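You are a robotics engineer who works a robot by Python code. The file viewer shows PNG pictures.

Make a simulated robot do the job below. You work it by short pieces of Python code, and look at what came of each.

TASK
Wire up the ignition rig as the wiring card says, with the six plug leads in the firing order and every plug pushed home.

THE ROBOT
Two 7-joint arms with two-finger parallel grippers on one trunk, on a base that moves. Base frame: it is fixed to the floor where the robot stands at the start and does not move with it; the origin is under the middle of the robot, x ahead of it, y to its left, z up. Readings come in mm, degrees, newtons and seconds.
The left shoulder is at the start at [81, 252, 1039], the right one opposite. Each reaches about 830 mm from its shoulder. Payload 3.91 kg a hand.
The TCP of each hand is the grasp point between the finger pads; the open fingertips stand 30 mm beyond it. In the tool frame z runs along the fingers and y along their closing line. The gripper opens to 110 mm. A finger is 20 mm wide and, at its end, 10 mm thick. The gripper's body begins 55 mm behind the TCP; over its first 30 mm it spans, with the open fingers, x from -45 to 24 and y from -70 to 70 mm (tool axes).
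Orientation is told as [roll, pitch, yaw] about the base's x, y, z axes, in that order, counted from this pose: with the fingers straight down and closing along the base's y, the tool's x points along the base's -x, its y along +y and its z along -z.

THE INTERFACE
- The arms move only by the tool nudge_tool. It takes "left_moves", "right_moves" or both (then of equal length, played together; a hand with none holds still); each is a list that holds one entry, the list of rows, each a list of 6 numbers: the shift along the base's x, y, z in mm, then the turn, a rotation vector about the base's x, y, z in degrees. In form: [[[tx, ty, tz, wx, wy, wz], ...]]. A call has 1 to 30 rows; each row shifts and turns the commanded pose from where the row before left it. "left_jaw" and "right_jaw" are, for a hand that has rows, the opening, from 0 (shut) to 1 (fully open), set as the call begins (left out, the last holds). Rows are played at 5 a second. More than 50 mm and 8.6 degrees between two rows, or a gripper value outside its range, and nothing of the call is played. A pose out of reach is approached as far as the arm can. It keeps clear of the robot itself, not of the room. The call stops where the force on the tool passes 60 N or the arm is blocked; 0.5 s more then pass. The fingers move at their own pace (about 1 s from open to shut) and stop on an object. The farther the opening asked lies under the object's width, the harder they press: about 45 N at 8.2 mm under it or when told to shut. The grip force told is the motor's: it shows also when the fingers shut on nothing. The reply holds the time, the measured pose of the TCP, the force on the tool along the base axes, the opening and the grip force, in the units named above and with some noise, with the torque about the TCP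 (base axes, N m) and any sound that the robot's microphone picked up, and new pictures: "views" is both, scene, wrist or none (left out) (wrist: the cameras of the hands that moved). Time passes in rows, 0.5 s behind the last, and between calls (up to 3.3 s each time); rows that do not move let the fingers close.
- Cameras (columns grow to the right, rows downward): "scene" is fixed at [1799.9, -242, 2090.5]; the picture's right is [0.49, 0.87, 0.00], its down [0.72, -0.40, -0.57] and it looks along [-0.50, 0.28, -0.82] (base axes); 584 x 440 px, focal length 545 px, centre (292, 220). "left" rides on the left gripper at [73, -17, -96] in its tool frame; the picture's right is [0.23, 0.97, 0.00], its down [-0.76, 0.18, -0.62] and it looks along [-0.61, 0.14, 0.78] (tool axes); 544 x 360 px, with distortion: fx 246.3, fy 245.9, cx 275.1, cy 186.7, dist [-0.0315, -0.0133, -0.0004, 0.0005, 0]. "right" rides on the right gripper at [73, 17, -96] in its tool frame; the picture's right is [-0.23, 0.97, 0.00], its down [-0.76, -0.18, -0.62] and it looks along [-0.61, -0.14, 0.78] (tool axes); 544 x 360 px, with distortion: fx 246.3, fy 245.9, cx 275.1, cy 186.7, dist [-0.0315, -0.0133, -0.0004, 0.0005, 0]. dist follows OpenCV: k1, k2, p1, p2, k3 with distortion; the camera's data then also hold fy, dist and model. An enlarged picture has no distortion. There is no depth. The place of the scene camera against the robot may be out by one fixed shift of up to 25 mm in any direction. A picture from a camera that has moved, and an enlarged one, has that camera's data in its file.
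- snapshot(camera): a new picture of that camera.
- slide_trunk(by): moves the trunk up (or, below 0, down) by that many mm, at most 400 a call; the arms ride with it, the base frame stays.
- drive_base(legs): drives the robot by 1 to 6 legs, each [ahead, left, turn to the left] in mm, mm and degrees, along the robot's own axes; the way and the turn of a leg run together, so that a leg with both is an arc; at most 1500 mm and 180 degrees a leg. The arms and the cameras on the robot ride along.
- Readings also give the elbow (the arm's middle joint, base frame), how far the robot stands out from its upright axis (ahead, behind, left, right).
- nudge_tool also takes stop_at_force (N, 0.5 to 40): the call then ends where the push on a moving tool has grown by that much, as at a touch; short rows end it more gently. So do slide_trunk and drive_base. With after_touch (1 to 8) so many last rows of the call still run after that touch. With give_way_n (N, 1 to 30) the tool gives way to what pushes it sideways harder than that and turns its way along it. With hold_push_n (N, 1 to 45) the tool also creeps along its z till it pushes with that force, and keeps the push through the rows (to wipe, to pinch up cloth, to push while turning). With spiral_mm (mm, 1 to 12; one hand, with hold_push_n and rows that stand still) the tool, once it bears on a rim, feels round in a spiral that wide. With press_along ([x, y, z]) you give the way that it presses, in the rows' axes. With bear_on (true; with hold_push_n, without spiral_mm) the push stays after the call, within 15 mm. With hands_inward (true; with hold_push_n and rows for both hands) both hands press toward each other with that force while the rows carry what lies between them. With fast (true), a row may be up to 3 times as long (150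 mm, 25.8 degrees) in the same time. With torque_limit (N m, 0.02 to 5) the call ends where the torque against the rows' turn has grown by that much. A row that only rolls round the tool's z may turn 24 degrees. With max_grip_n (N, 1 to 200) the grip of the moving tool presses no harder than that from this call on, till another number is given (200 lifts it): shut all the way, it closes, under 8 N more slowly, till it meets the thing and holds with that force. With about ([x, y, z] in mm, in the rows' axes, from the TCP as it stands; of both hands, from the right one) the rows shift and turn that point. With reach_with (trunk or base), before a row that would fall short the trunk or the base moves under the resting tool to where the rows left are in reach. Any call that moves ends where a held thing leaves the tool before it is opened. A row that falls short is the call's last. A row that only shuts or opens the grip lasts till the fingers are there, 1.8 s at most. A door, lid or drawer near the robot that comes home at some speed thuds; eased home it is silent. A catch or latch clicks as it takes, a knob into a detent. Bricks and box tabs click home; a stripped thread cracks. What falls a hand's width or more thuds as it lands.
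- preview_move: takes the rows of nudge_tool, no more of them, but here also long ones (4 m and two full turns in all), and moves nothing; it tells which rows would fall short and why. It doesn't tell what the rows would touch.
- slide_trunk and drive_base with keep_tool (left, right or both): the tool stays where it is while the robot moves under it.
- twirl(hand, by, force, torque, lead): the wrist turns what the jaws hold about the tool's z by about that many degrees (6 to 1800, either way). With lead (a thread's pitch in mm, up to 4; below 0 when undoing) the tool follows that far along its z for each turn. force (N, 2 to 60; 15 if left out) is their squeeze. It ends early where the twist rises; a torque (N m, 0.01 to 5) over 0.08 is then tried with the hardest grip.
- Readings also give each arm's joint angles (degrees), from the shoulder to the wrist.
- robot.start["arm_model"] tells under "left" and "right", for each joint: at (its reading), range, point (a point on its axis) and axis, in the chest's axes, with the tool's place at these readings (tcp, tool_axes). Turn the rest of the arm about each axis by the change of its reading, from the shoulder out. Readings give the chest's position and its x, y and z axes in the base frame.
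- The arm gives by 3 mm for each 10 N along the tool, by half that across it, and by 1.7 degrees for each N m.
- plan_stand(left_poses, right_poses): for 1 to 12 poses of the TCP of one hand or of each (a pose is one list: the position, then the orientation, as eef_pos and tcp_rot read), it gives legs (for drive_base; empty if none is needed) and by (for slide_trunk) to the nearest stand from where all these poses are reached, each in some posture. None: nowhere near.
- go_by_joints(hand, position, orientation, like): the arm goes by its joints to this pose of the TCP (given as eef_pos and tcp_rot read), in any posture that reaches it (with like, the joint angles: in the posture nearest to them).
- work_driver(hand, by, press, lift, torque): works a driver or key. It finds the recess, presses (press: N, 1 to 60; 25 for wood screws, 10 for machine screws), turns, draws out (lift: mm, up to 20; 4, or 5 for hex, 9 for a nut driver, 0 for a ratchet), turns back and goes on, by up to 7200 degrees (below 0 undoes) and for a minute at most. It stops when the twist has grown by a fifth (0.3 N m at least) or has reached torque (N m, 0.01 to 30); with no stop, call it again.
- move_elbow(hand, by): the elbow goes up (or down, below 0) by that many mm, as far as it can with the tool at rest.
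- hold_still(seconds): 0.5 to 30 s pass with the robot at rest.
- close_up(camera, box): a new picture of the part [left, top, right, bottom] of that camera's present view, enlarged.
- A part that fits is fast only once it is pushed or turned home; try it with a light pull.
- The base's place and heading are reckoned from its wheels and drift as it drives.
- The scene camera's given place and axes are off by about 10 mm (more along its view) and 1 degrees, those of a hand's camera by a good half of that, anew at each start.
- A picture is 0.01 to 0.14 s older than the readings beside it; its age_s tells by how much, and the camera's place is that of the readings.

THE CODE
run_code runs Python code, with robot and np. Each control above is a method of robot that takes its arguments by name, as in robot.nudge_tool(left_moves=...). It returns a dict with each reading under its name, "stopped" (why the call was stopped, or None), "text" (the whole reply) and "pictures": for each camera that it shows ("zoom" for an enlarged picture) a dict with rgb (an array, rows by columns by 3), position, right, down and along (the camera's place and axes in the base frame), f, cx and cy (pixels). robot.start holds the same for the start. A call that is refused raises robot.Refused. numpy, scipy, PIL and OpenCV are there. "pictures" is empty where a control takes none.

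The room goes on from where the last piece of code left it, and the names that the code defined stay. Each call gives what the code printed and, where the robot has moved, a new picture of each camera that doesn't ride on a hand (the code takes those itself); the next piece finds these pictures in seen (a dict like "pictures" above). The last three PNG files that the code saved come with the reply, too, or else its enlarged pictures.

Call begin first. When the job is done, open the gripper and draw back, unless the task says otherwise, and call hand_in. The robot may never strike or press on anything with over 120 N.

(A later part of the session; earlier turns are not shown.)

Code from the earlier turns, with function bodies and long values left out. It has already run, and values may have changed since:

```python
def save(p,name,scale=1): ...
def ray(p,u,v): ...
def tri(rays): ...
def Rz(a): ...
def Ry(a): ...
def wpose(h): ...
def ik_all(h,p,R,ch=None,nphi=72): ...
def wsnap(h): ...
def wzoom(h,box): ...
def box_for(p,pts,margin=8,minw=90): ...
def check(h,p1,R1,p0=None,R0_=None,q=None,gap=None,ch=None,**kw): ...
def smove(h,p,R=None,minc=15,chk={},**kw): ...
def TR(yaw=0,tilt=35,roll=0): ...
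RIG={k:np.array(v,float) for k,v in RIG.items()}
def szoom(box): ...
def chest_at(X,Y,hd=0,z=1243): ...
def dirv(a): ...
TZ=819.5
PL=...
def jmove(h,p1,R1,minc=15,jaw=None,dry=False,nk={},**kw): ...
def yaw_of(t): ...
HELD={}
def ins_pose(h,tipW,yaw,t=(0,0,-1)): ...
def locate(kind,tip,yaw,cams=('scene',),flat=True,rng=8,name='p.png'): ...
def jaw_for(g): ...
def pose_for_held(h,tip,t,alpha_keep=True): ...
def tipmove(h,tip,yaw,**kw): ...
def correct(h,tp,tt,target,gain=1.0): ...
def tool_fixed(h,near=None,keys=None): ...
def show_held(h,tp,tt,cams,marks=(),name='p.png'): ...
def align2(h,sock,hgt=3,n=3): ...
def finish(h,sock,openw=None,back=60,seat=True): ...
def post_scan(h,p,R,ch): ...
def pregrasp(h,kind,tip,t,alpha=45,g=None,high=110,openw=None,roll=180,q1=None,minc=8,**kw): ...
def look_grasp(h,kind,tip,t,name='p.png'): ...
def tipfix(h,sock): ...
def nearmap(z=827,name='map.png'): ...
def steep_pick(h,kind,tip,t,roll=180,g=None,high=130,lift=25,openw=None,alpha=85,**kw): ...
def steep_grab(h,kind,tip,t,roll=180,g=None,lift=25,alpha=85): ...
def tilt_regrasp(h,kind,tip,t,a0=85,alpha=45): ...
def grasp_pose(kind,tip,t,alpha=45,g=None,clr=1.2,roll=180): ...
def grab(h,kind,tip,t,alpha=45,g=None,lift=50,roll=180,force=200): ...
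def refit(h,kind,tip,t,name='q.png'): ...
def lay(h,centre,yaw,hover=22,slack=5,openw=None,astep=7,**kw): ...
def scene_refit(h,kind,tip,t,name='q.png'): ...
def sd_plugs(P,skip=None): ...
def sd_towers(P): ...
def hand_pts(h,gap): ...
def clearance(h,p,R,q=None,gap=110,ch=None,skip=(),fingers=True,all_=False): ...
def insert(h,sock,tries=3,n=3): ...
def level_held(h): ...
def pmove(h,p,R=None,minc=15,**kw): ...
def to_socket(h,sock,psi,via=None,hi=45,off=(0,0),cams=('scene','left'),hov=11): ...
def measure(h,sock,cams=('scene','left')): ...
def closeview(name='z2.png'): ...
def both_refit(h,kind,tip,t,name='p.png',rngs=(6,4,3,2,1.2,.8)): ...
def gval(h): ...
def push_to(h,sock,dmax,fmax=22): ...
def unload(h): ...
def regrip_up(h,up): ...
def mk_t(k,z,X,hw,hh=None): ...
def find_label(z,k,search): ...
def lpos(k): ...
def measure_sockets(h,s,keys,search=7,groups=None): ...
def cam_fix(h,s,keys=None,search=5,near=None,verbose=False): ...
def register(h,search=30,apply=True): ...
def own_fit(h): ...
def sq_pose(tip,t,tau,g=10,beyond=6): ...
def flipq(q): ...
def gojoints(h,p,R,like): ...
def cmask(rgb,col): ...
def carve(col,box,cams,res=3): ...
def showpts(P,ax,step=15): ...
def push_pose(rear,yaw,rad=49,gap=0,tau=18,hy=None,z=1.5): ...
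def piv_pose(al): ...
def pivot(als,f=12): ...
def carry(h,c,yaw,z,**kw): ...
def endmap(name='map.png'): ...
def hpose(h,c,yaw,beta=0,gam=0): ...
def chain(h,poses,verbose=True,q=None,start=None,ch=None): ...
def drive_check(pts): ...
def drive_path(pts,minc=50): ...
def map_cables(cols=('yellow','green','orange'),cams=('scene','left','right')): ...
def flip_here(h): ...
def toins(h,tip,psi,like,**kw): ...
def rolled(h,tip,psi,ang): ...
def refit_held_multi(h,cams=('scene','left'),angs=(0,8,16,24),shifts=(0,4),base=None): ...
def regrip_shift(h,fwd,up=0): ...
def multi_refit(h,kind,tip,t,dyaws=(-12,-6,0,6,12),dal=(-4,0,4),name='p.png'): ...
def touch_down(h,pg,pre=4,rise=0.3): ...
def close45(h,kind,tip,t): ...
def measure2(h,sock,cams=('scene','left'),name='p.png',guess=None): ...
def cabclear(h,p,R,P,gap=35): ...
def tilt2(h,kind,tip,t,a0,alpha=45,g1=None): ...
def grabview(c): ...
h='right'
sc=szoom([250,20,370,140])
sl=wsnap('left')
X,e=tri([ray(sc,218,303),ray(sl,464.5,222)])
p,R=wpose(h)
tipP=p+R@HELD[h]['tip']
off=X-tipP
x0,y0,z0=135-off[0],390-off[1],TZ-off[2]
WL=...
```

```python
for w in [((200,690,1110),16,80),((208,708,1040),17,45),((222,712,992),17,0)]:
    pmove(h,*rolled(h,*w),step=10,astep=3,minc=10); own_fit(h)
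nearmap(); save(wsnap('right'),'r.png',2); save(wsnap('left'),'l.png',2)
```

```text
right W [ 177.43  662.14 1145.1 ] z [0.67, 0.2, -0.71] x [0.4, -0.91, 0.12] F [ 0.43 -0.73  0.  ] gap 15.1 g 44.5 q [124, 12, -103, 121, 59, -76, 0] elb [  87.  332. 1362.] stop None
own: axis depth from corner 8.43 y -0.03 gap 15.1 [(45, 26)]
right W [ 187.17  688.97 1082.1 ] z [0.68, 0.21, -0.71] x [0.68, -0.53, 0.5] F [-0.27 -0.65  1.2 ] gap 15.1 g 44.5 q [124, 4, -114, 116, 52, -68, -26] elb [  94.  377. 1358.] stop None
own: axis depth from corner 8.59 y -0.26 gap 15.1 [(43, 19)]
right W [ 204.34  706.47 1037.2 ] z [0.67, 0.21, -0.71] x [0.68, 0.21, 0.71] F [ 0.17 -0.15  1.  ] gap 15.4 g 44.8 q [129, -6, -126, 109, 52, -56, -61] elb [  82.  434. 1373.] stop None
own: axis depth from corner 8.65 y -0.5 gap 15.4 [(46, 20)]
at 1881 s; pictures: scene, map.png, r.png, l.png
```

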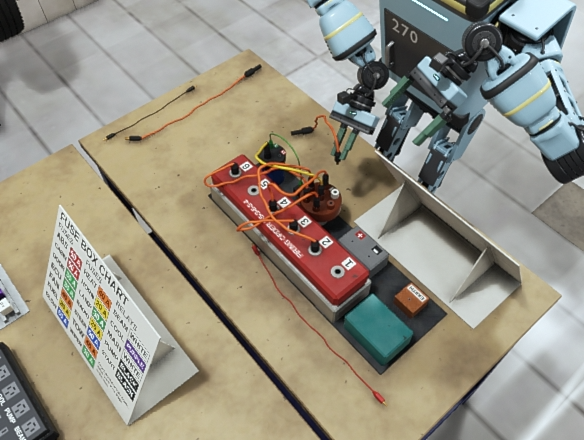

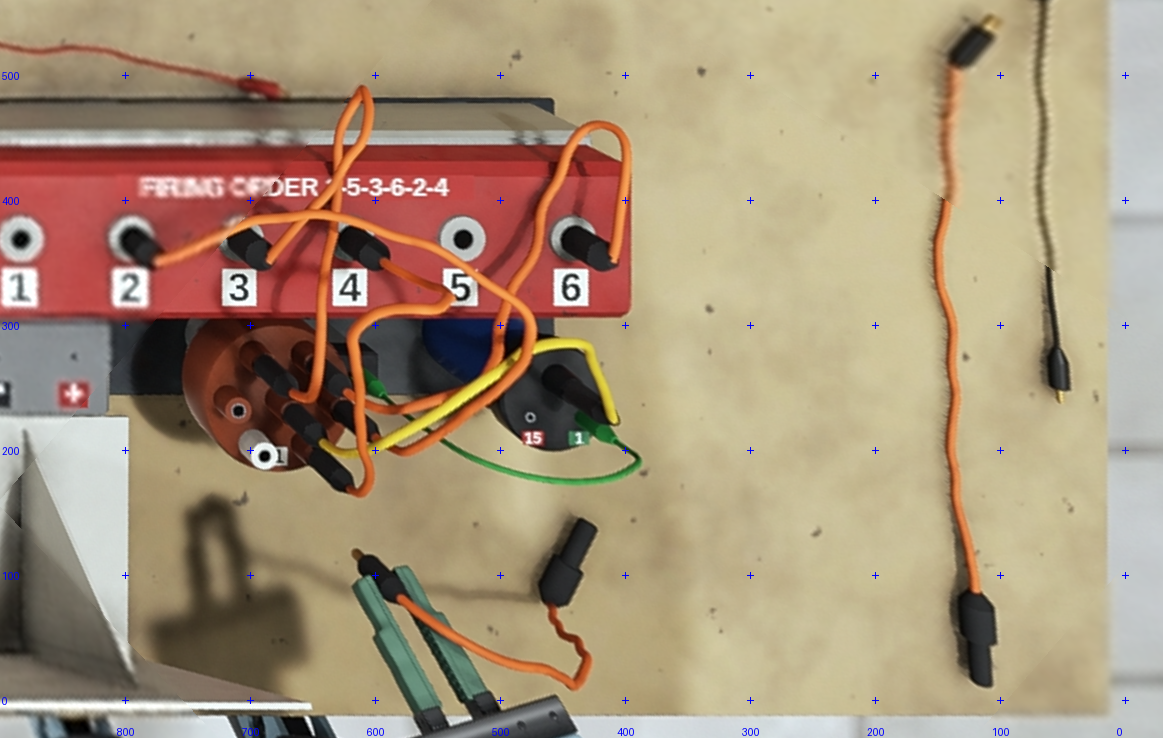

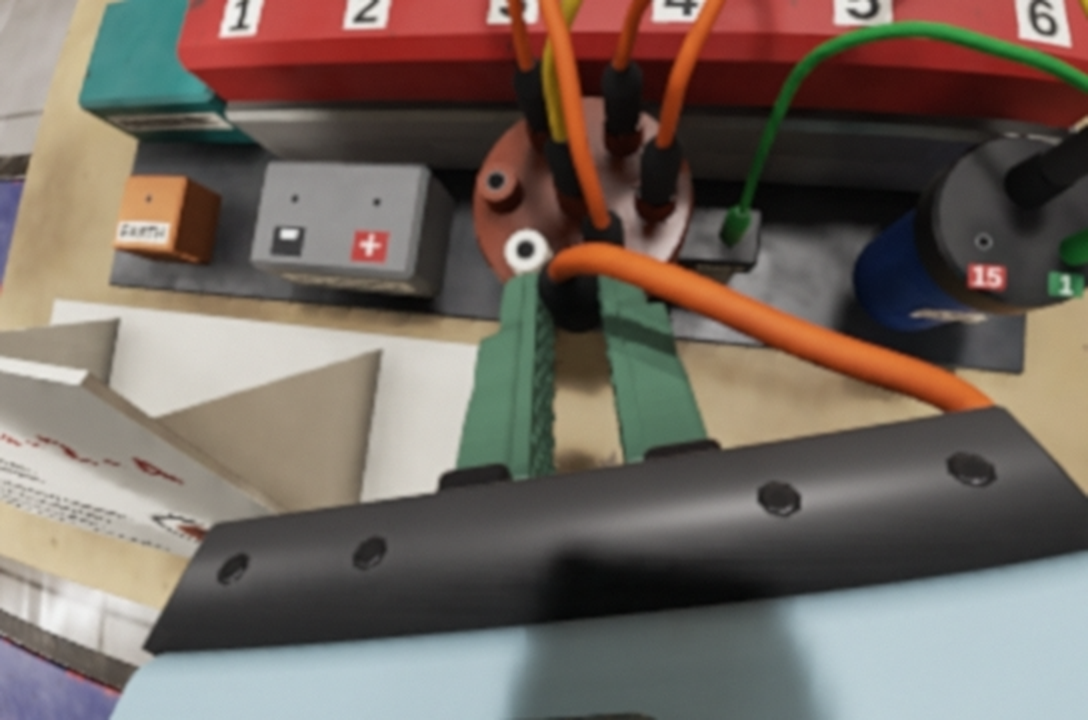

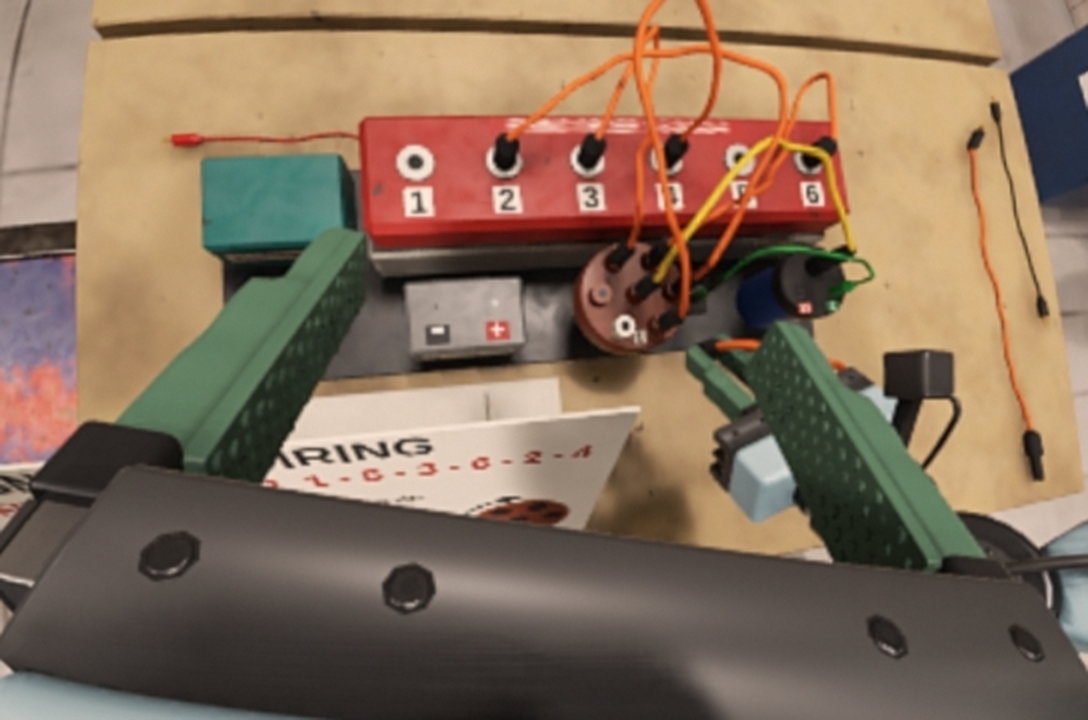

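```python
psi=16
print(chain(h,[ins_pose(h,v,psi) for v in ([250,748,1002],[290,769,1000],RIG['t5']+[0,0,24],RIG['t5']-[0,0,16])]))
tp,tt=to_socket(h,'t5',psi,via=[[250,748,1002],[290,769,1000]],hi=28,hov=12); save(wsnap('left'),'l.png',2); closeview()
```

```text
[ 230.  742. 1049.] {'ok': np.True_, 'clear': (1.9, 'card', [0.0, -70.0, -85.0]), 'margin': 13.6, 'jump': 5, 'q': [126.0, -9.0, -123.0, 98.0, 58.0, -56.0, -69.0]}
[ 270.  763. 1047.] {'ok': np.True_, 'clear': (-1.0, 'card', [-24.0, -70.0, -100.0]), 'margin': 11.2, 'jump': 6, 'q': [123.0, -12.0, -123.0, 87.0, 61.0, -52.0, -78.0]}
[ 273.  763. 1012.] {'ok': np.True_, 'clear': (8.1, 'card', [-24.0, -70.0, -115.0]), 'margin': 10.2, 'jump': 2, 'q': [118.0, -13.0, -125.0, 85.0, 57.0, -52.0, -76.0]}
[273. 763. 972.] {'ok': np.True_, 'clear': (3.2, 'towers', [-10.0, 10.0, 30.0]), 'margin': 9.0, 'jump': 3, 'q': [113.0, -14.0, -127.0, 82.0, 52.0, -51.0, -73.0]}
True
home clearance [(3.4, 'plugs', [10.0, 28.0, 0.0]), (4.0, 'towers', [-10.0, 12.0, 30.0]), (18.6, 'cap', [-10.0, -12.0, 30.0])]
Traceback (most recent call last):
  File "code273", line 3, in <module>
    tp,tt=to_socket(h,'t5',psi,via=[[250,748,1002],[290,769,1000]],hi=28,hov=12); save(wsnap('left'),'l.png',2); closeview()
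          ~~~~~~~~~^^^^^^^^^^^^^^^^^^^^^^^^^^^^^^^^^^^^^^^^^^^^^^^^^^^^^^^^^^^^^
  File "code92", line 3, in to_socket
    for v in (via or []): tipmove(h,v,psi,step=20,minc=5)
                          ~~~~~~~^^^^^^^^^^^^^^^^^^^^^^^^
  File "code64", line 4, in tipmove
    p1,R1=ins_pose(h,tip,yaw); return smove(h,p1,R1,**kw)
                                      ~~~~~^^^^^^^^^^^^^^
  File "code24", line 61, in smove
    if not c['ok'] or c['clear'][0]<minc: raise RuntimeError(('check',h,p,c))
                                          ^^^^^^^^^^^^^^^^^^^^^^^^^^^^^^^^^^^
RuntimeError: ('check', 'right', array([ 230.4 ,  742.38, 1048.88]), {'ok': np.True_, 'clear': (1.9, 'card', [0.0, -70.0, -85.0]), 'margin': 13.6, 'jump': 5, 'q': array([ 126.,   -9., -123.,   98.,   58.,  -56.,  -69.])})
at 1881 s; pictures: none, as the robot has not moved
```

```python
for W_ in ([([240,725,1000],28),([262,752,1003],30),([291,769,998],28),(RIG['t5']+[0,0,28],22),(RIG['t5']+[0,0,12],18),(RIG['t5']-[0,0,16],17)],):
    print(chain(h,[ins_pose(h,v,ps) for v,ps in W_]))
```

```text
[ 222.  715. 1047.] {'ok': np.True_, 'clear': (31.0, 'card', [24.0, -70.0, -55.0]), 'margin': 17.8, 'jump': 4, 'q': [131.0, -4.0, -128.0, 107.0, 49.0, -44.0, -69.0]}
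[ 244.  742. 1050.] {'ok': np.True_, 'clear': (22.2, 'card', [0.0, -70.0, -70.0]), 'margin': 17.0, 'jump': 4, 'q': [128.0, -6.0, -127.0, 99.0, 53.0, -41.0, -77.0]}
[ 273.  759. 1045.] {'ok': np.True_, 'clear': (18.4, 'card', [-24.0, -70.0, -100.0]), 'margin': 14.4, 'jump': 5, 'q': [125.0, -9.0, -126.0, 90.0, 58.0, -40.0, -83.0]}
[ 274.  761. 1016.] {'ok': np.True_, 'clear': (12.9, 'card', [-24.0, -70.0, -115.0]), 'margin': 12.0, 'jump': 3, 'q': [120.0, -11.0, -126.0, 87.0, 55.0, -46.0, -78.0]}
[ 274.  763. 1000.] {'ok': np.True_, 'clear': (7.7, 'plugs', [-10.0, 21.0, 20.0]), 'margin': 10.4, 'jump': 4, 'q': [117.0, -13.0, -126.0, 85.0, 55.0, -50.0, -76.0]}
[273. 763. 972.] {'ok': np.True_, 'clear': (3.2, 'towers', [-10.0, 10.0, 30.0]), 'margin': 9.3, 'jump': 2, 'q': [113.0, -14.0, -128.0, 82.0, 52.0, -51.0, -74.0]}
True
at 1881 s; pictures: none, as the robot has not moved
```

```python
for v,ps in W_[:4]: tipmove(h,v,ps,step=10,astep=3,minc=5,stop_at_force=4)
tipmove(h,RIG['t5']+[0,0,12],18,step=8,minc=4,stop_at_force=4); robot.hold_still(seconds=.5)
tp,tt=measure(h,'t5'); closeview(); save(wsnap('left'),'l.png',2)
```

```text
right W [ 221.02  715.62 1047.9 ] z [0.62, 0.33, -0.71] x [0.63, 0.33, 0.71] F [ 0.92 -1.27 -0.5 ] gap 15.4 g 44.8 q [130, -3, -127, 107, 49, -46, -71] elb [  81.  411. 1379.] stop None
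right W [ 243.7   740.59 1050.3 ] z [0.61, 0.35, -0.71] x [0.61, 0.36, 0.71] F [ 0.94 -0.34 -0.5 ] gap 15.4 g 45.4 q [128, -6, -127, 99, 53, -41, -77] elb [  84.  431. 1371.] stop None
right W [ 274.46  759.98 1045.1 ] z [0.62, 0.33, -0.71] x [0.63, 0.33, 0.71] F [-0.26  1.   -0.2 ] gap 15.4 g 45.4 q [122, -8, -124, 89, 57, -42, -86] elb [  91.  441. 1342.] stop None
right W [ 273.84  762.   1016.5 ] z [0.66, 0.26, -0.71] x [0.66, 0.26, 0.71] F [0.42 0.82 0.2 ] gap 15.0 g 44.7 q [116, -9, -123, 86, 54, -49, -81] elb [  98.  450. 1312.] stop None
right W [272.02 762.56 998.8 ] z [0.67, 0.22, -0.71] x [0.67, 0.22, 0.71] F [-0.27 -0.24 -0.3 ] gap 15.0 g 45.4 q [111, -9, -120, 84, 51, -55, -81] elb [ 102.  452. 1282.] stop None
held right tip [-19.87  -0.26  46.15] t [-73.87  -1.07  67.4 ] d [-0.18  0.01 -0.18] | tilt [-2.78 -0.28] [(48, 45), (17, 17), (44, 24)]
offset [-2.24  0.68  9.67]
at 1890 s; pictures: scene, p.png, z2.png, l.png
```

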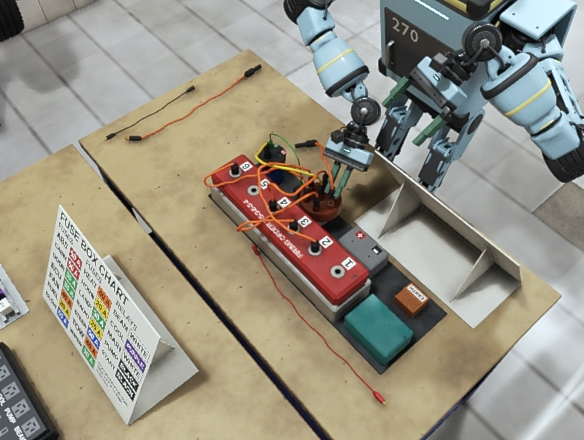

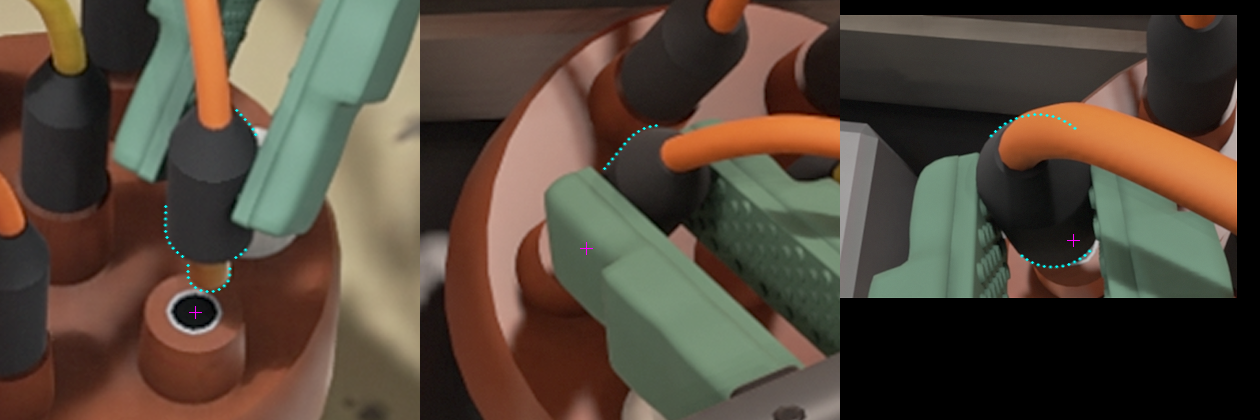

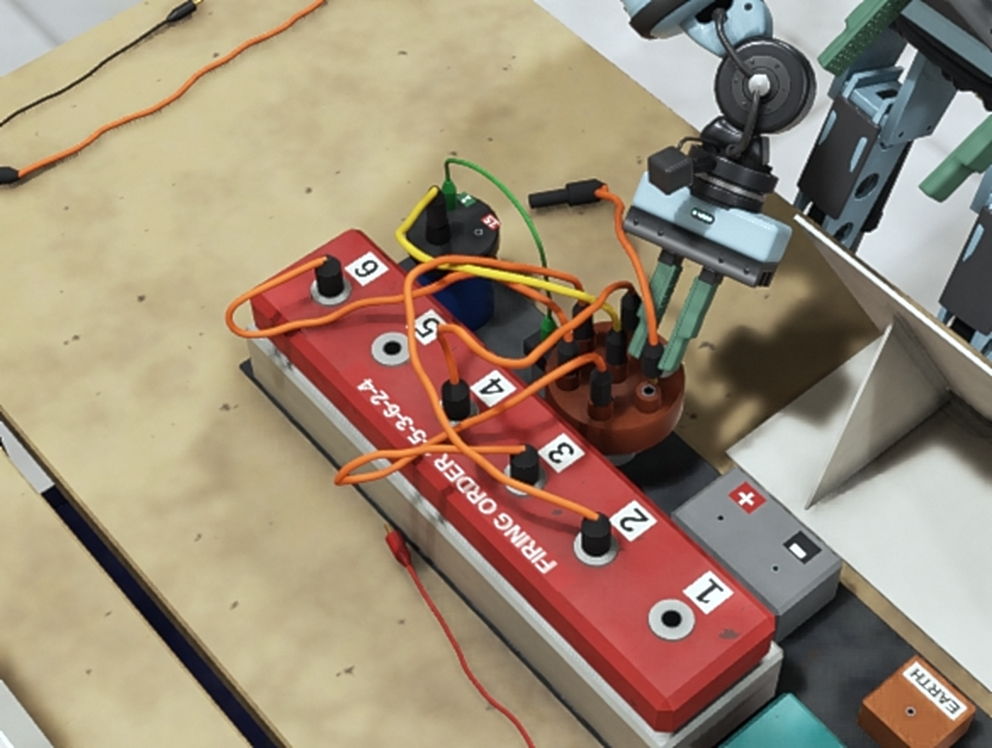

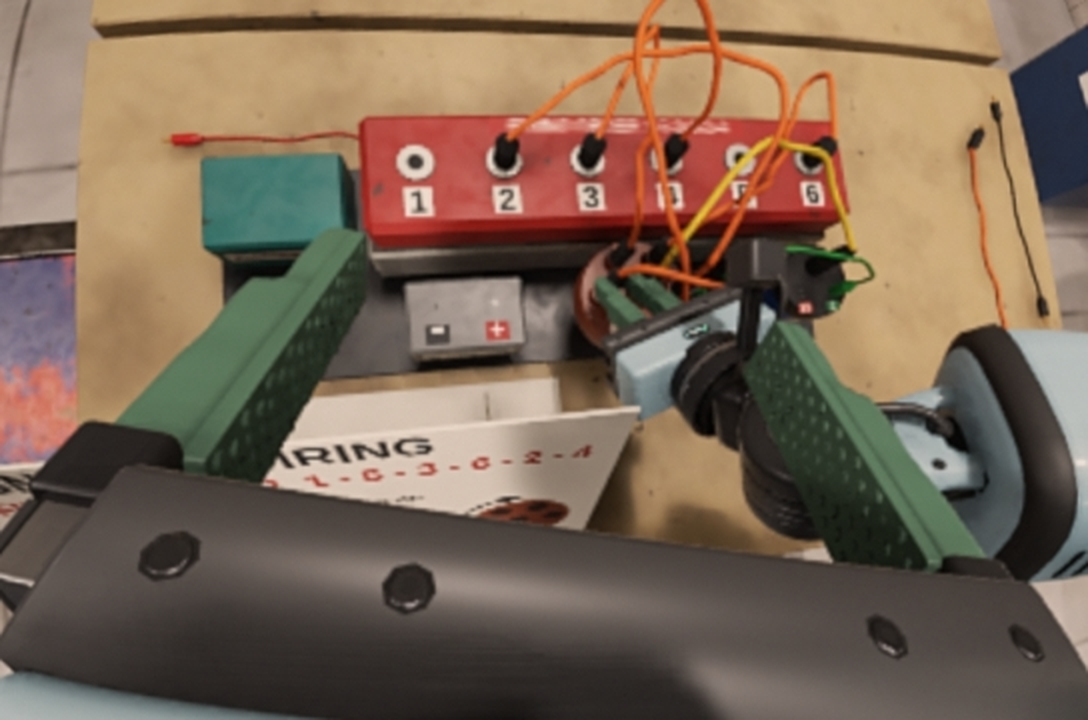

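```python
correct(h,tp,tt*[0.6,0.6,1],RIG['t5']+[0,0,4.5]); tp,tt=measure(h,'t5')
sn=insert(h,'t5'); print(sn)
save(szoom([305,170,350,215])['rgb'],'a.png')
```

```text
held right tip [-20.36   0.01  46.06] t [-74.54  -0.17  66.66] d [-0.04  0.02 -0.01] | tilt [-1.72 -0.79] [(49, 43), (17, 17), (43, 20)]
offset [-0.92 -0.08  4.93]
   err [-0.92 -0.09  4.93] tilt [-1.69 -0.88]
   err [-0.46 -0.44  2.66] tilt [ 0.04 -0.22]
   err [-0.43 -0.34  1.4 ] tilt [ 0.  -0.2]
enter: depth 3.0 F [-1.41 -0.67 -1.2 ] True []
 after enter [-0.3  -0.55 -4.86]
  d 5.3 F [-3.26 -2.68  4.3 ] []
  d 6.2 F [-3.29 -2.36  2.7 ] []
  d 7.7 F [-2.74 -0.23  6.  ] []
  d 8.1 F [-2.77 -0.33  9.2 ] []
  d 10.1 F [-2.49 -3.7  12.1 ] []
  d 10.6 F [-1.59 -3.   13.3 ] []
  d 13.5 F [-1.92 -1.47 11.8 ] ['heard: snap']
  d 13.9 F [-1.75 -1.62 13.  ] []
SNAP [ -0.13  -0.43 -16.08]
True
at 1903 s; pictures: scene, p.png, a.png
```

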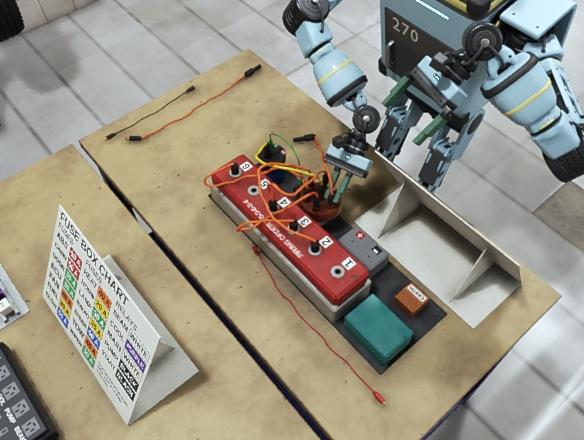

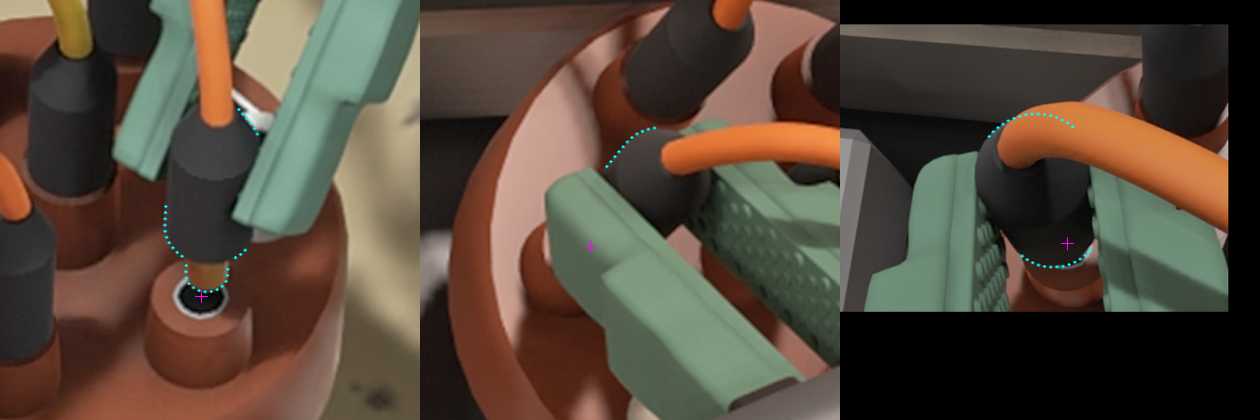

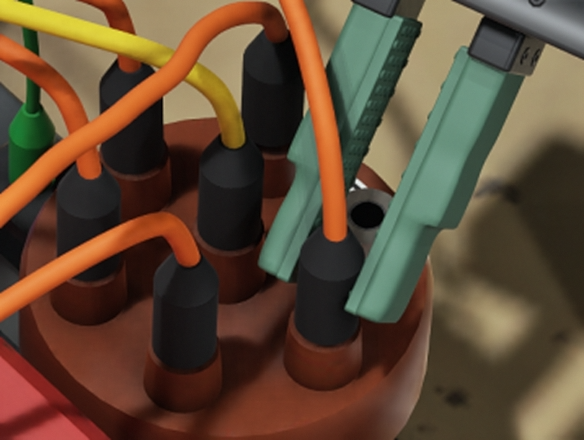

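```python
p,R=wpose(h)
P_=[(p-30*R[:,2],R),(p-60*R[:,2]+[0,-8,5],Rz(10)@R),(p-90*R[:,2]+[0,-25,25],Rz(12)@R),(p-110*R[:,2]+[0,-60,90],Rz(12)@R)]
print(chain(h,P_))
print(finish(h,'t5',seat=False,openw=22,back=30))
for q_ in P_[1:]: smove(h,*q_,step=10,astep=3,minc=4,stop_at_force=4)
closeview(); nearmap(); save(wsnap('right'),'r.png',2)
```

```text
[251. 754. 993.] {'ok': np.True_, 'clear': (5.7, 'plugs', [10.0, 21.0, 20.0]), 'margin': 15.9, 'jump': 3, 'q': [107.0, -6.0, -118.0, 91.0, 39.0, -62.0, -75.0]}
[ 229.  739. 1017.] {'ok': np.True_, 'clear': (12.0, 'card', [24.0, -70.0, -100.0]), 'margin': 19.4, 'jump': 6, 'q': [114.0, -1.0, -120.0, 102.0, 38.0, -55.0, -77.0]}
[ 208.  715. 1057.] {'ok': np.True_, 'clear': (21.3, 'card', [24.0, -70.0, -70.0]), 'margin': 23.5, 'jump': 3, 'q': [121.0, 3.0, -119.0, 111.0, 40.0, -55.0, -75.0]}
[ 193.  675. 1135.] {'ok': np.True_, 'clear': (45.8, 'card', [24.0, -70.0, -55.0]), 'margin': 23.5, 'jump': 4, 'q': [136.0, 10.0, -119.0, 120.0, 51.0, -51.0, -77.0]}
True
pull: depth 15.3 F [-0.44 -0.51 -5.1 ]
right W [250.6  752.65 991.3 ] z [0.71, 0.23, -0.66] x [0.63, 0.21, 0.75] F [ 0.44  0.51 -0.5 ] gap 22.3 g 0.1 q [108, -6, -118, 92, 40, -62, -75] elb [ 107.  435. 1262.] stop None
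[]
True
right W [ 229.15  740.17 1015.7 ] z [0.67, 0.35, -0.65] x [0.57, 0.31, 0.76] F [-0.32 -0.43  0.7 ] gap 22.3 g 0.1 q [112, 0, -118, 102, 37, -57, -78] elb [ 111.  401. 1288.] stop None
right W [ 208.57  714.16 1058.7 ] z [0.65, 0.38, -0.65] x [0.57, 0.33, 0.76] F [-0.87  1.05  0.  ] gap 22.3 g 0.0 q [118, 6, -116, 112, 40, -58, -80] elb [ 102.  368. 1326.] stop None
right W [ 193.26  674.82 1136.1 ] z [0.65, 0.38, -0.65] x [0.57, 0.33, 0.76] F [ 0.41 -0.    0.3 ] gap 22.3 g 0.1 q [129, 14, -112, 121, 51, -57, -84] elb [  79.  317. 1382.] stop None
at 1918 s; pictures: scene, z2.png, map.png, r.png
```

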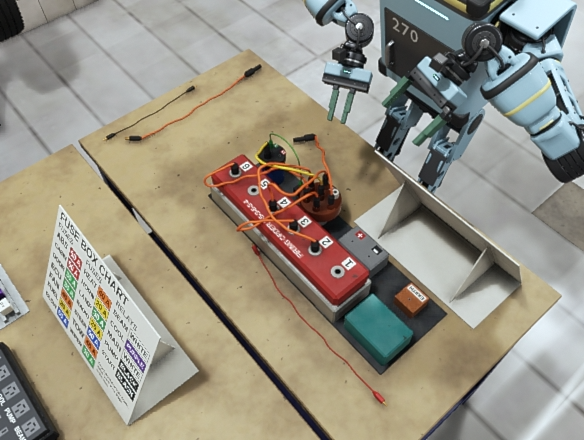

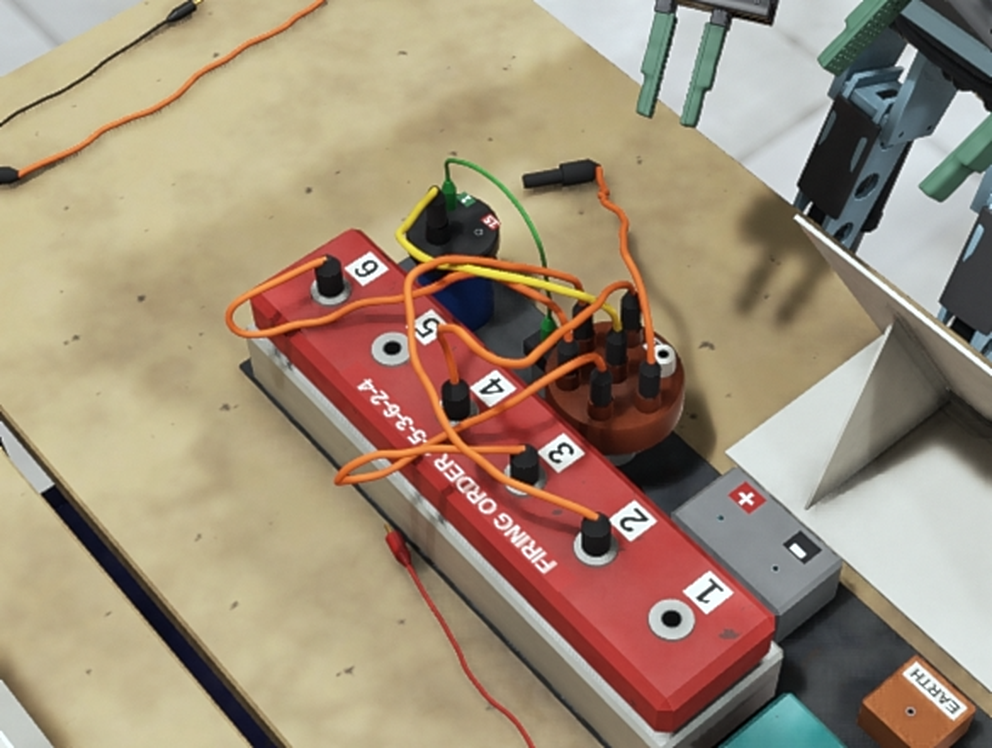

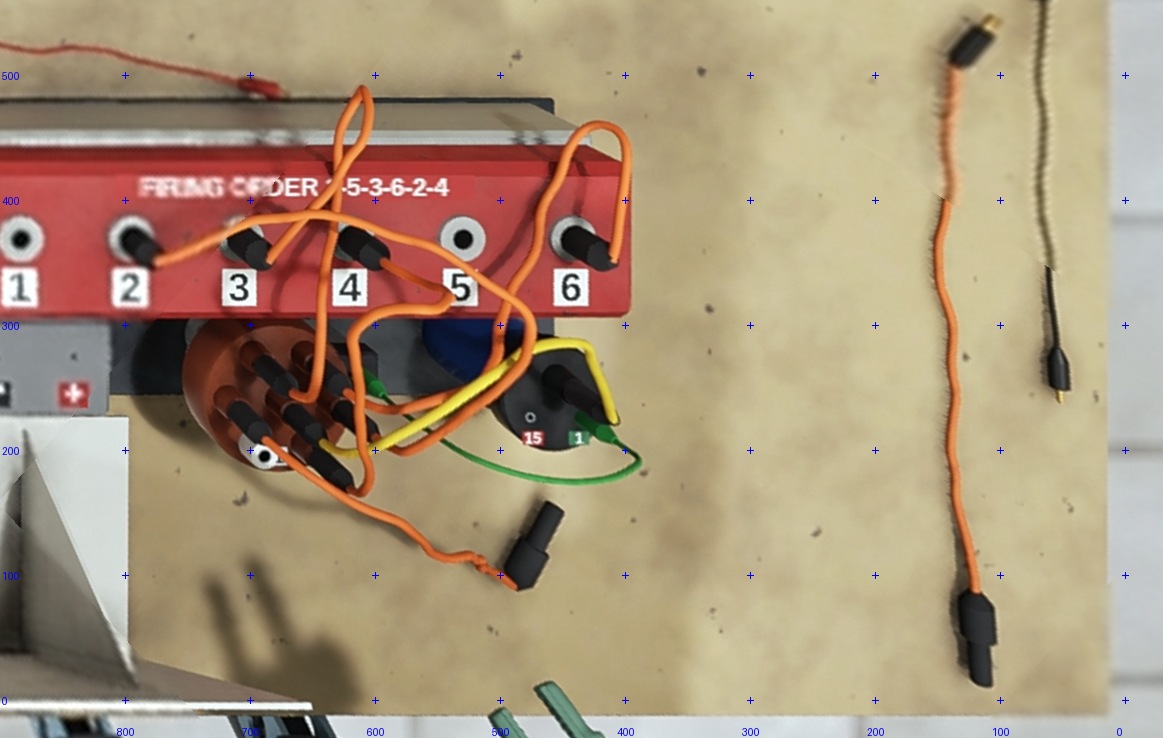

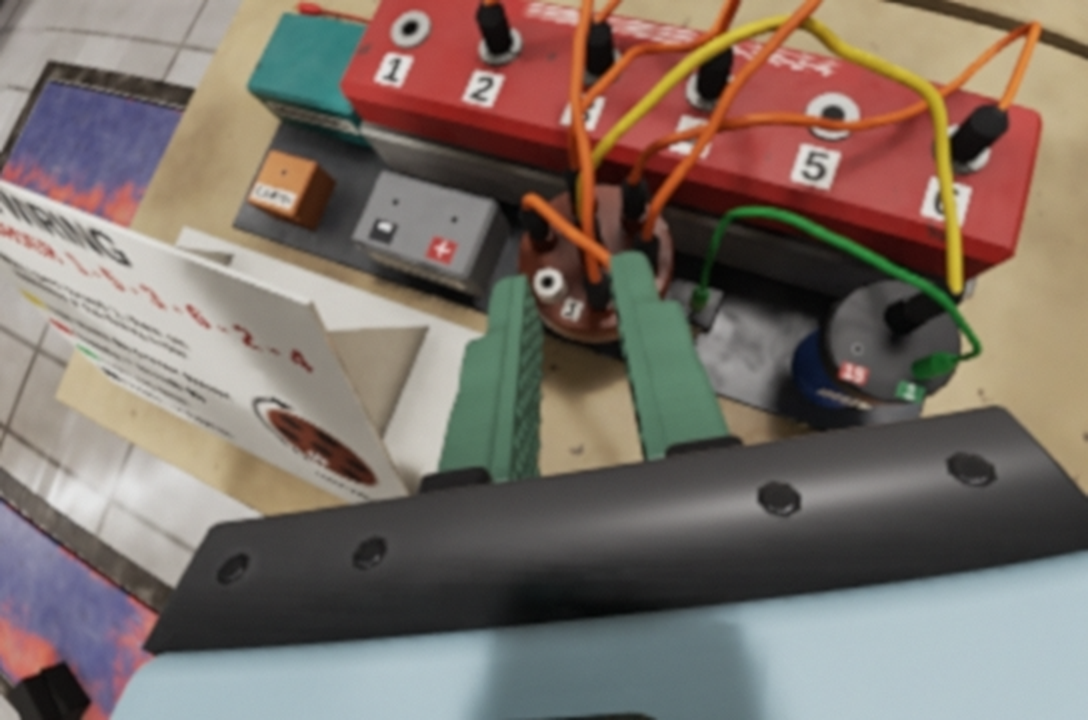

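```python
tb,tt_=locate('boot',[157,458],-24,cams=('scene',),flat=False)
pg,Rg=grasp_pose('boot',tb,tt_,45,g=11); print(pg,clearance(h,pg,Rg,gap=35,all_=True))
for Xb in (-238,-320,-400):
    print(Xb,[(Yb,post_scan(h,pg,Rg,chest_at(Xb,Yb))) for Yb in (630,720,810)])
```

```text
boot tip [158.61 461.05 833.  ] yaw -21.2 pitch 7.3 [(201, 186)]
[ 95.37 485.6  848.98] [(1.2, 'table', [10.0, -18.0, 30.0]), (128.0, 'coil', [-10.0, 28.0, 30.0]), (145.2, 'plugs', [-10.0, 28.0, 30.0])]
-238 [(630, (49, 19, 99, [11, 19, -50, 125, -32, -94, 68])), (720, (33, 13, 122, [-11, 2, -15, 131, 150, 69, -145])), (810, (30, 12, 123, [-13, 2, 4, 132, -12, -64, 21]))]
-320 [(630, (76, 30, 111, [14, 7, -36, 114, -31, -84, 54])), (720, (61, 25, 118, [5, 6, -17, 119, -24, -75, 39])), (810, (58, 23, 120, [2, 8, -1, 121, -11, -69, 27]))]
-400 [(630, (80, 32, 115, [28, 9, -38, 100, -22, -83, 59])), (720, (95, 38, 143, [80, 40, -108, 106, 16, -77, 112])), (810, (93, 37, 122, [17, 20, -13, 107, -7, -70, 40]))]
at 1918 s; pictures: p.png
```

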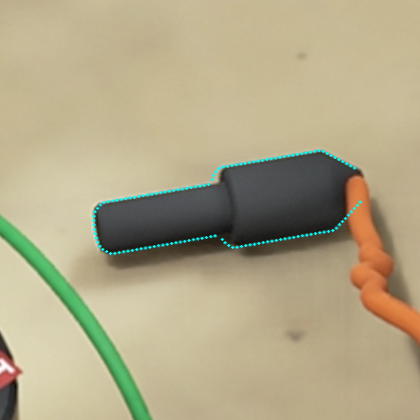

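```python
smove(h,[220,380,1170],TR(7,45,0),jaw=jaw_for(70)); flip_here(h)
jmove(h,[150,440,1010],TR(0,30,0))
s=wsnap(h); save(s,'r.png',2)
tb,tt_=locate('boot',tb,-21,cams=('scene','right'),flat=False)
z=wzoom(h,box_for(s,np.array([[x,y,z] for x in (60,180) for y in (440,580) for z in (820,900)],float),2)); save(z,'z2.png',2)
```

```text
right W [ 218.35  382.63 1173.1 ] z [0.71, 0.09, -0.7] x [0.69, 0.09, 0.71] F [ 1.04 -0.37  0.3 ] gap 70.5 g 0.0 q [140, 60, -123, 133, 61, -60, -105] elb [ -68.  101. 1354.] stop None
right W [ 218.33  382.95 1172.9 ] z [0.71, 0.09, -0.7] x [0.7, 0.09, 0.71] F [-0.82  0.    0.4 ] gap 70.5 g 0.0 q [138, 61, -117, 133, -118, 63, 73] elb [ -63.   97. 1339.] stop None
right W [ 150.62  438.73 1009.8 ] z [0.5, 0.0, -0.86] x [0.86, 0.01, 0.5] F [-0.59 -0.68  0.4 ] gap 70.5 g 0.1 q [117, 45, -122, 137, -131, 71, 101] elb [  25.  154. 1292.] stop None
boot tip [159.94 459.1  831.9 ] yaw -27.8 pitch 0.4 [(210, 165), (205, 176)]
at 1927 s; pictures: scene, r.png, p.png, z2.png
```

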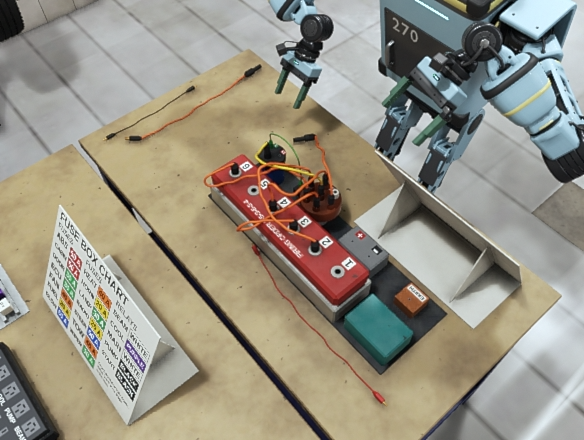

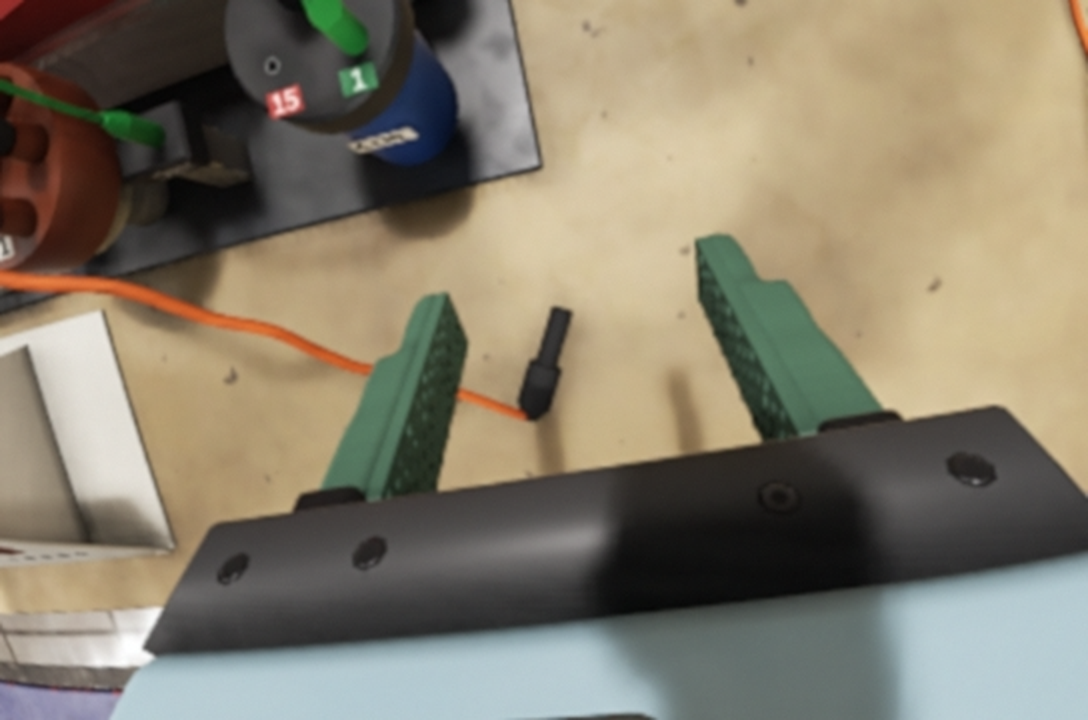

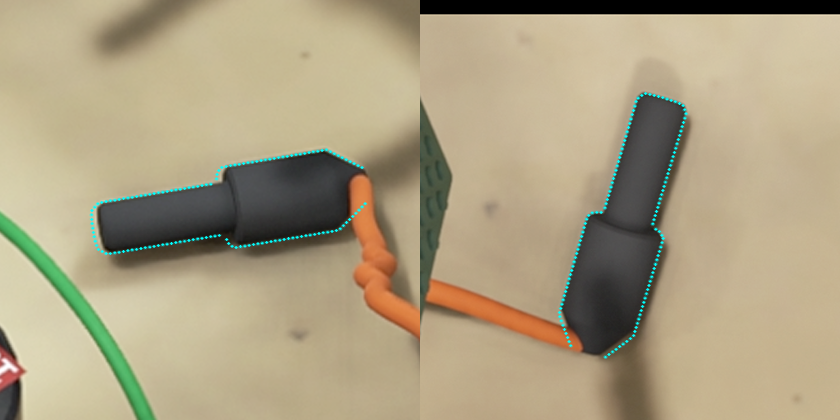

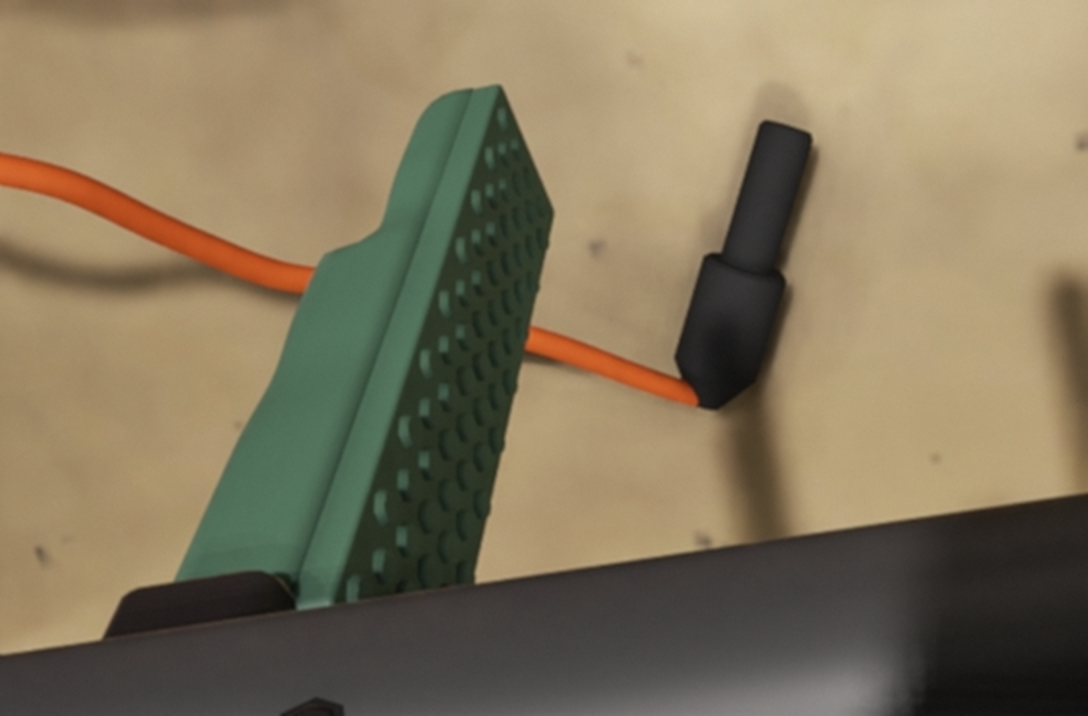

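```python
tb[2]=TZ+11; tt_=dirv(yaw_of(tt_))
pg,Rg=grasp_pose('boot',tb,tt_,45,g=11); HELD[h]=dict(kind='boot',tip=Rg.T@(tb-pg),t=Rg.T@tt_); print(HELD[h])
def rolledc(h,c,psi,ang):
    H=HELD[h]; k=H['kind']; p1,R1=ins_pose(h,[0,0,0],psi); R2=R1@Rz(ang); return np.array(c,float)-R2@(H['tip']-H['t']*(PL[k]['front']+PL[k]['bl'])),R2
WP=[((110,485,880),-25,-178),((125,475,930),-12,-150),((135,465,960),5,-110),((140,460,990),20,-65),((145,460,1010),40,-25),((155,465,1040),55,0),((230,520,1180),55,0)]
for (Xb,Yb,hd) in [(-238,630,0),(-300,680,0),(-340,720,0),(-400,720,0),(-360,760,-15),(-340,700,-15)]:
    ch=chest_at(Xb,Yb,hd); Q,E,m=ik_all(h,pg,Rg,ch,nphi=24); res=[]
    for i in np.where(m>8)[0]:
        q=Q[i]; p0,Ra=pg+[0,0,10],Rg; mm=99; ok=True
        for w in WP:
            p1,R1=rolledc(h,*w); c=check(h,p1,R1,p0,Ra,q,gap=20,ch=ch)
            if not c['ok']: ok=False; break
            mm=min(mm,c['margin']); q=c['q']; p0,Ra=p1,R1
        if ok: res.append((round(float(min(mm,m[i]))),Q[i].round().astype(int).tolist(),q.tolist()))
    res.sort(reverse=True); print((Xb,Yb,hd),res[:3])
del HELD[h]
```

```text
{'kind': 'boot', 'tip': array([-35.16,   0.  ,  61.3 ]), 't': array([-0.71,  0.  ,  0.71])}
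(-238, 630, 0) []
(-300, 680, 0) [(5, [5, 1, -24, 118, -36, -80, 47], [63.0, 17.0, -8.0, 108.0, 59.0, -110.0, 167.0]), (2, [96, 22, -136, 118, 29, -89, 148], [63.0, 20.0, -11.0, 108.0, 62.0, -106.0, 169.0]), (2, [96, 22, -136, 118, -151, 89, -32], [136.0, 52.0, -119.0, 108.0, -65.0, 37.0, -9.0])]
(-340, 720, 0) [(10, [11, 4, -18, 114, -29, -78, 45], [66.0, 21.0, -8.0, 97.0, 62.0, -105.0, 159.0]), (8, [15, 15, -28, 114, -23, -84, 57], [69.0, 32.0, -20.0, 97.0, 72.0, -95.0, 164.0]), (6, [46, 39, -70, 114, -1, -92, 94], [101.0, 54.0, -75.0, 97.0, 101.0, -60.0, 166.0])]
(-400, 720, 0) [(16, [24, 13, -27, 103, -20, -81, 56], [77.0, 28.0, -25.0, 80.0, 71.0, -91.0, 156.0]), (15, [52, 35, -70, 103, 3, -87, 92], [103.0, 45.0, -77.0, 80.0, 105.0, -61.0, 157.0]), (15, [20, 2, -17, 103, -27, -76, 44], [74.0, 19.0, -12.0, 80.0, 59.0, -100.0, 151.0])]
(-360, 760, -15) [(24, [65, 29, -86, 99, 9, -79, 93], [109.0, 30.0, -87.0, 69.0, 118.0, -59.0, 144.0]), (24, [52, 27, -70, 99, 2, -80, 81], [100.0, 28.0, -70.0, 69.0, 104.0, -68.0, 147.0]), (24, [33, 15, -43, 99, -13, -78, 57], [86.0, 19.0, -39.0, 69.0, 80.0, -85.0, 148.0])]
(-340, 700, -15) [(18, [23, 1, -36, 101, -27, -78, 48], [77.0, 7.0, -24.0, 79.0, 62.0, -96.0, 154.0]), (14, [30, 9, -46, 101, -20, -83, 59], [82.0, 15.0, -37.0, 79.0, 73.0, -87.0, 157.0]), (12, [50, 20, -72, 101, -3, -88, 83], [97.0, 26.0, -66.0, 79.0, 95.0, -67.0, 159.0])]
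at 1927 s; pictures: none, as the robot has not moved
```

```python
HELD[h]=dict(kind='boot',tip=Rg.T@(tb-pg),t=Rg.T@tt_)
def pitched(h,c,yaw,pit):
    H=HELD[h]; k=H['kind']; _,R=pose_for_held(h,np.zeros(3),dirv(0)); R=Rz(yaw)@Ry(pit)@R
    return np.array(c,float)-R@(H['tip']-H['t']*(PL[k]['front']+PL[k]['bl'])),R
WP=[((105,485,880),-33,5),((115,470,915),-48,22),((125,460,955),-65,50),((135,455,995),-88,76),((145,455,1030),-112,90),((230,520,1200),-120,90)]
for (Xb,Yb,hd) in [(-236,628,0),(-280,640,0),(-300,680,0),(-340,680,0),(-340,720,0)]:
    ch=chest_at(Xb,Yb,hd); Q,E,m=ik_all(h,pg,Rg,ch,nphi=36); res=[]
    for i in np.where(m>6)[0]:
        q=Q[i]; p0,Ra=pg+[0,0,10],Rg; mm=99; ok=True
        if q[5]<0: continue
        for w in WP:
            p1,R1=pitched(h,*w); c=check(h,p1,R1,p0,Ra,q,gap=20,ch=ch)
            if not c['ok']: ok=False; break
            mm=min(mm,c['margin']); q=c['q']; p0,Ra=p1,R1
        if ok: res.append((round(float(min(mm,m[i]))),Q[i].round().astype(int).tolist(),q.tolist()))
    res.sort(reverse=True); print((Xb,Yb,hd),res[:2])
del HELD[h]; print(np.array(robot.start['arm_model']['right']['range']))
```

```text
(-236, 628, 0) [(9, [92, 11, -134, 121, -147, 100, -23], [137.0, 52.0, -113.0, 119.0, -72.0, 40.0, 3.0]), (8, [86, 16, -128, 121, -153, 105, -31], [130.0, 53.0, -105.0, 119.0, -76.0, 44.0, 4.0])]
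(-280, 640, 0) [(6, [82, 23, -119, 117, -158, 101, -43], [129.0, 51.0, -106.0, 109.0, -69.0, 44.0, -6.0]), (5, [96, 13, -135, 117, -146, 93, -27], [140.0, 47.0, -120.0, 109.0, -59.0, 37.0, -11.0])]
(-300, 680, 0) [(3, [99, 19, -139, 118, -149, 87, -29], [138.0, 51.0, -120.0, 104.0, -54.0, 41.0, -21.0]), (3, [93, 24, -131, 118, -154, 91, -36], [138.0, 51.0, -120.0, 104.0, -54.0, 41.0, -21.0])]
(-340, 680, 0) [(6, [101, 18, -139, 111, -147, 81, -33], [138.0, 45.0, -124.0, 94.0, -44.0, 40.0, -31.0]), (6, [95, 24, -130, 111, -152, 85, -40], [138.0, 45.0, -124.0, 94.0, -44.0, 40.0, -31.0])]
(-340, 720, 0) [(2, [98, 29, -135, 114, -154, 82, -40], [138.0, 49.0, -124.0, 92.0, -43.0, 44.0, -37.0])]
[[ -66.  170.]
 [ -23.  147.]
 [-147.  147.]
 [   2.  144.]
 [-164.  164.]
 [-115.  115.]
 [-172.  172.]]
at 1927 s; pictures: none, as the robot has not moved
```

```python
pg,Rg=grasp_pose('boot',tb,tt_,90,g=14); Q,E,m=ik_all(h,pg,Rg,nphi=48); i=np.argmax(m-100*(Q[:,5]<0)); print(Q[i].round(),m[i])
tb2,tt2=pregrasp(h,'boot',tb,tt_,alpha=90,g=14,high=110,openw=35,q1=Q[i])
```

```text
[  90.   34. -114.  112. -112.   67.  -68.] 31.583076595665148
grasp clearance (87.4, 'coil', [-24.0, 70.0, -55.0])
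right W [115.75 482.83 960.7 ] z [0.01, 0.0, -1.0] x [-0.89, 0.46, -0.01] F [-1.1  -1.47 -0.4 ] gap 35.0 g 0.2 q [117, 31, -126, 122, -93, 59, -66] elb [  65.  223. 1308.] stop None
right W [115.24 482.86 873.1 ] z [0.0, 0.01, -1.0] x [-0.88, 0.47, 0.0] F [-0.19  0.46  0.7 ] gap 35.0 g 0.1 q [105, 29, -128, 114, -104, 56, -63] elb [  81.  231. 1240.] stop None
lateral -3.6 dz -1.9 dyaw -0.2 [(219, 185)]
at 1933 s; pictures: scene, p.png
```

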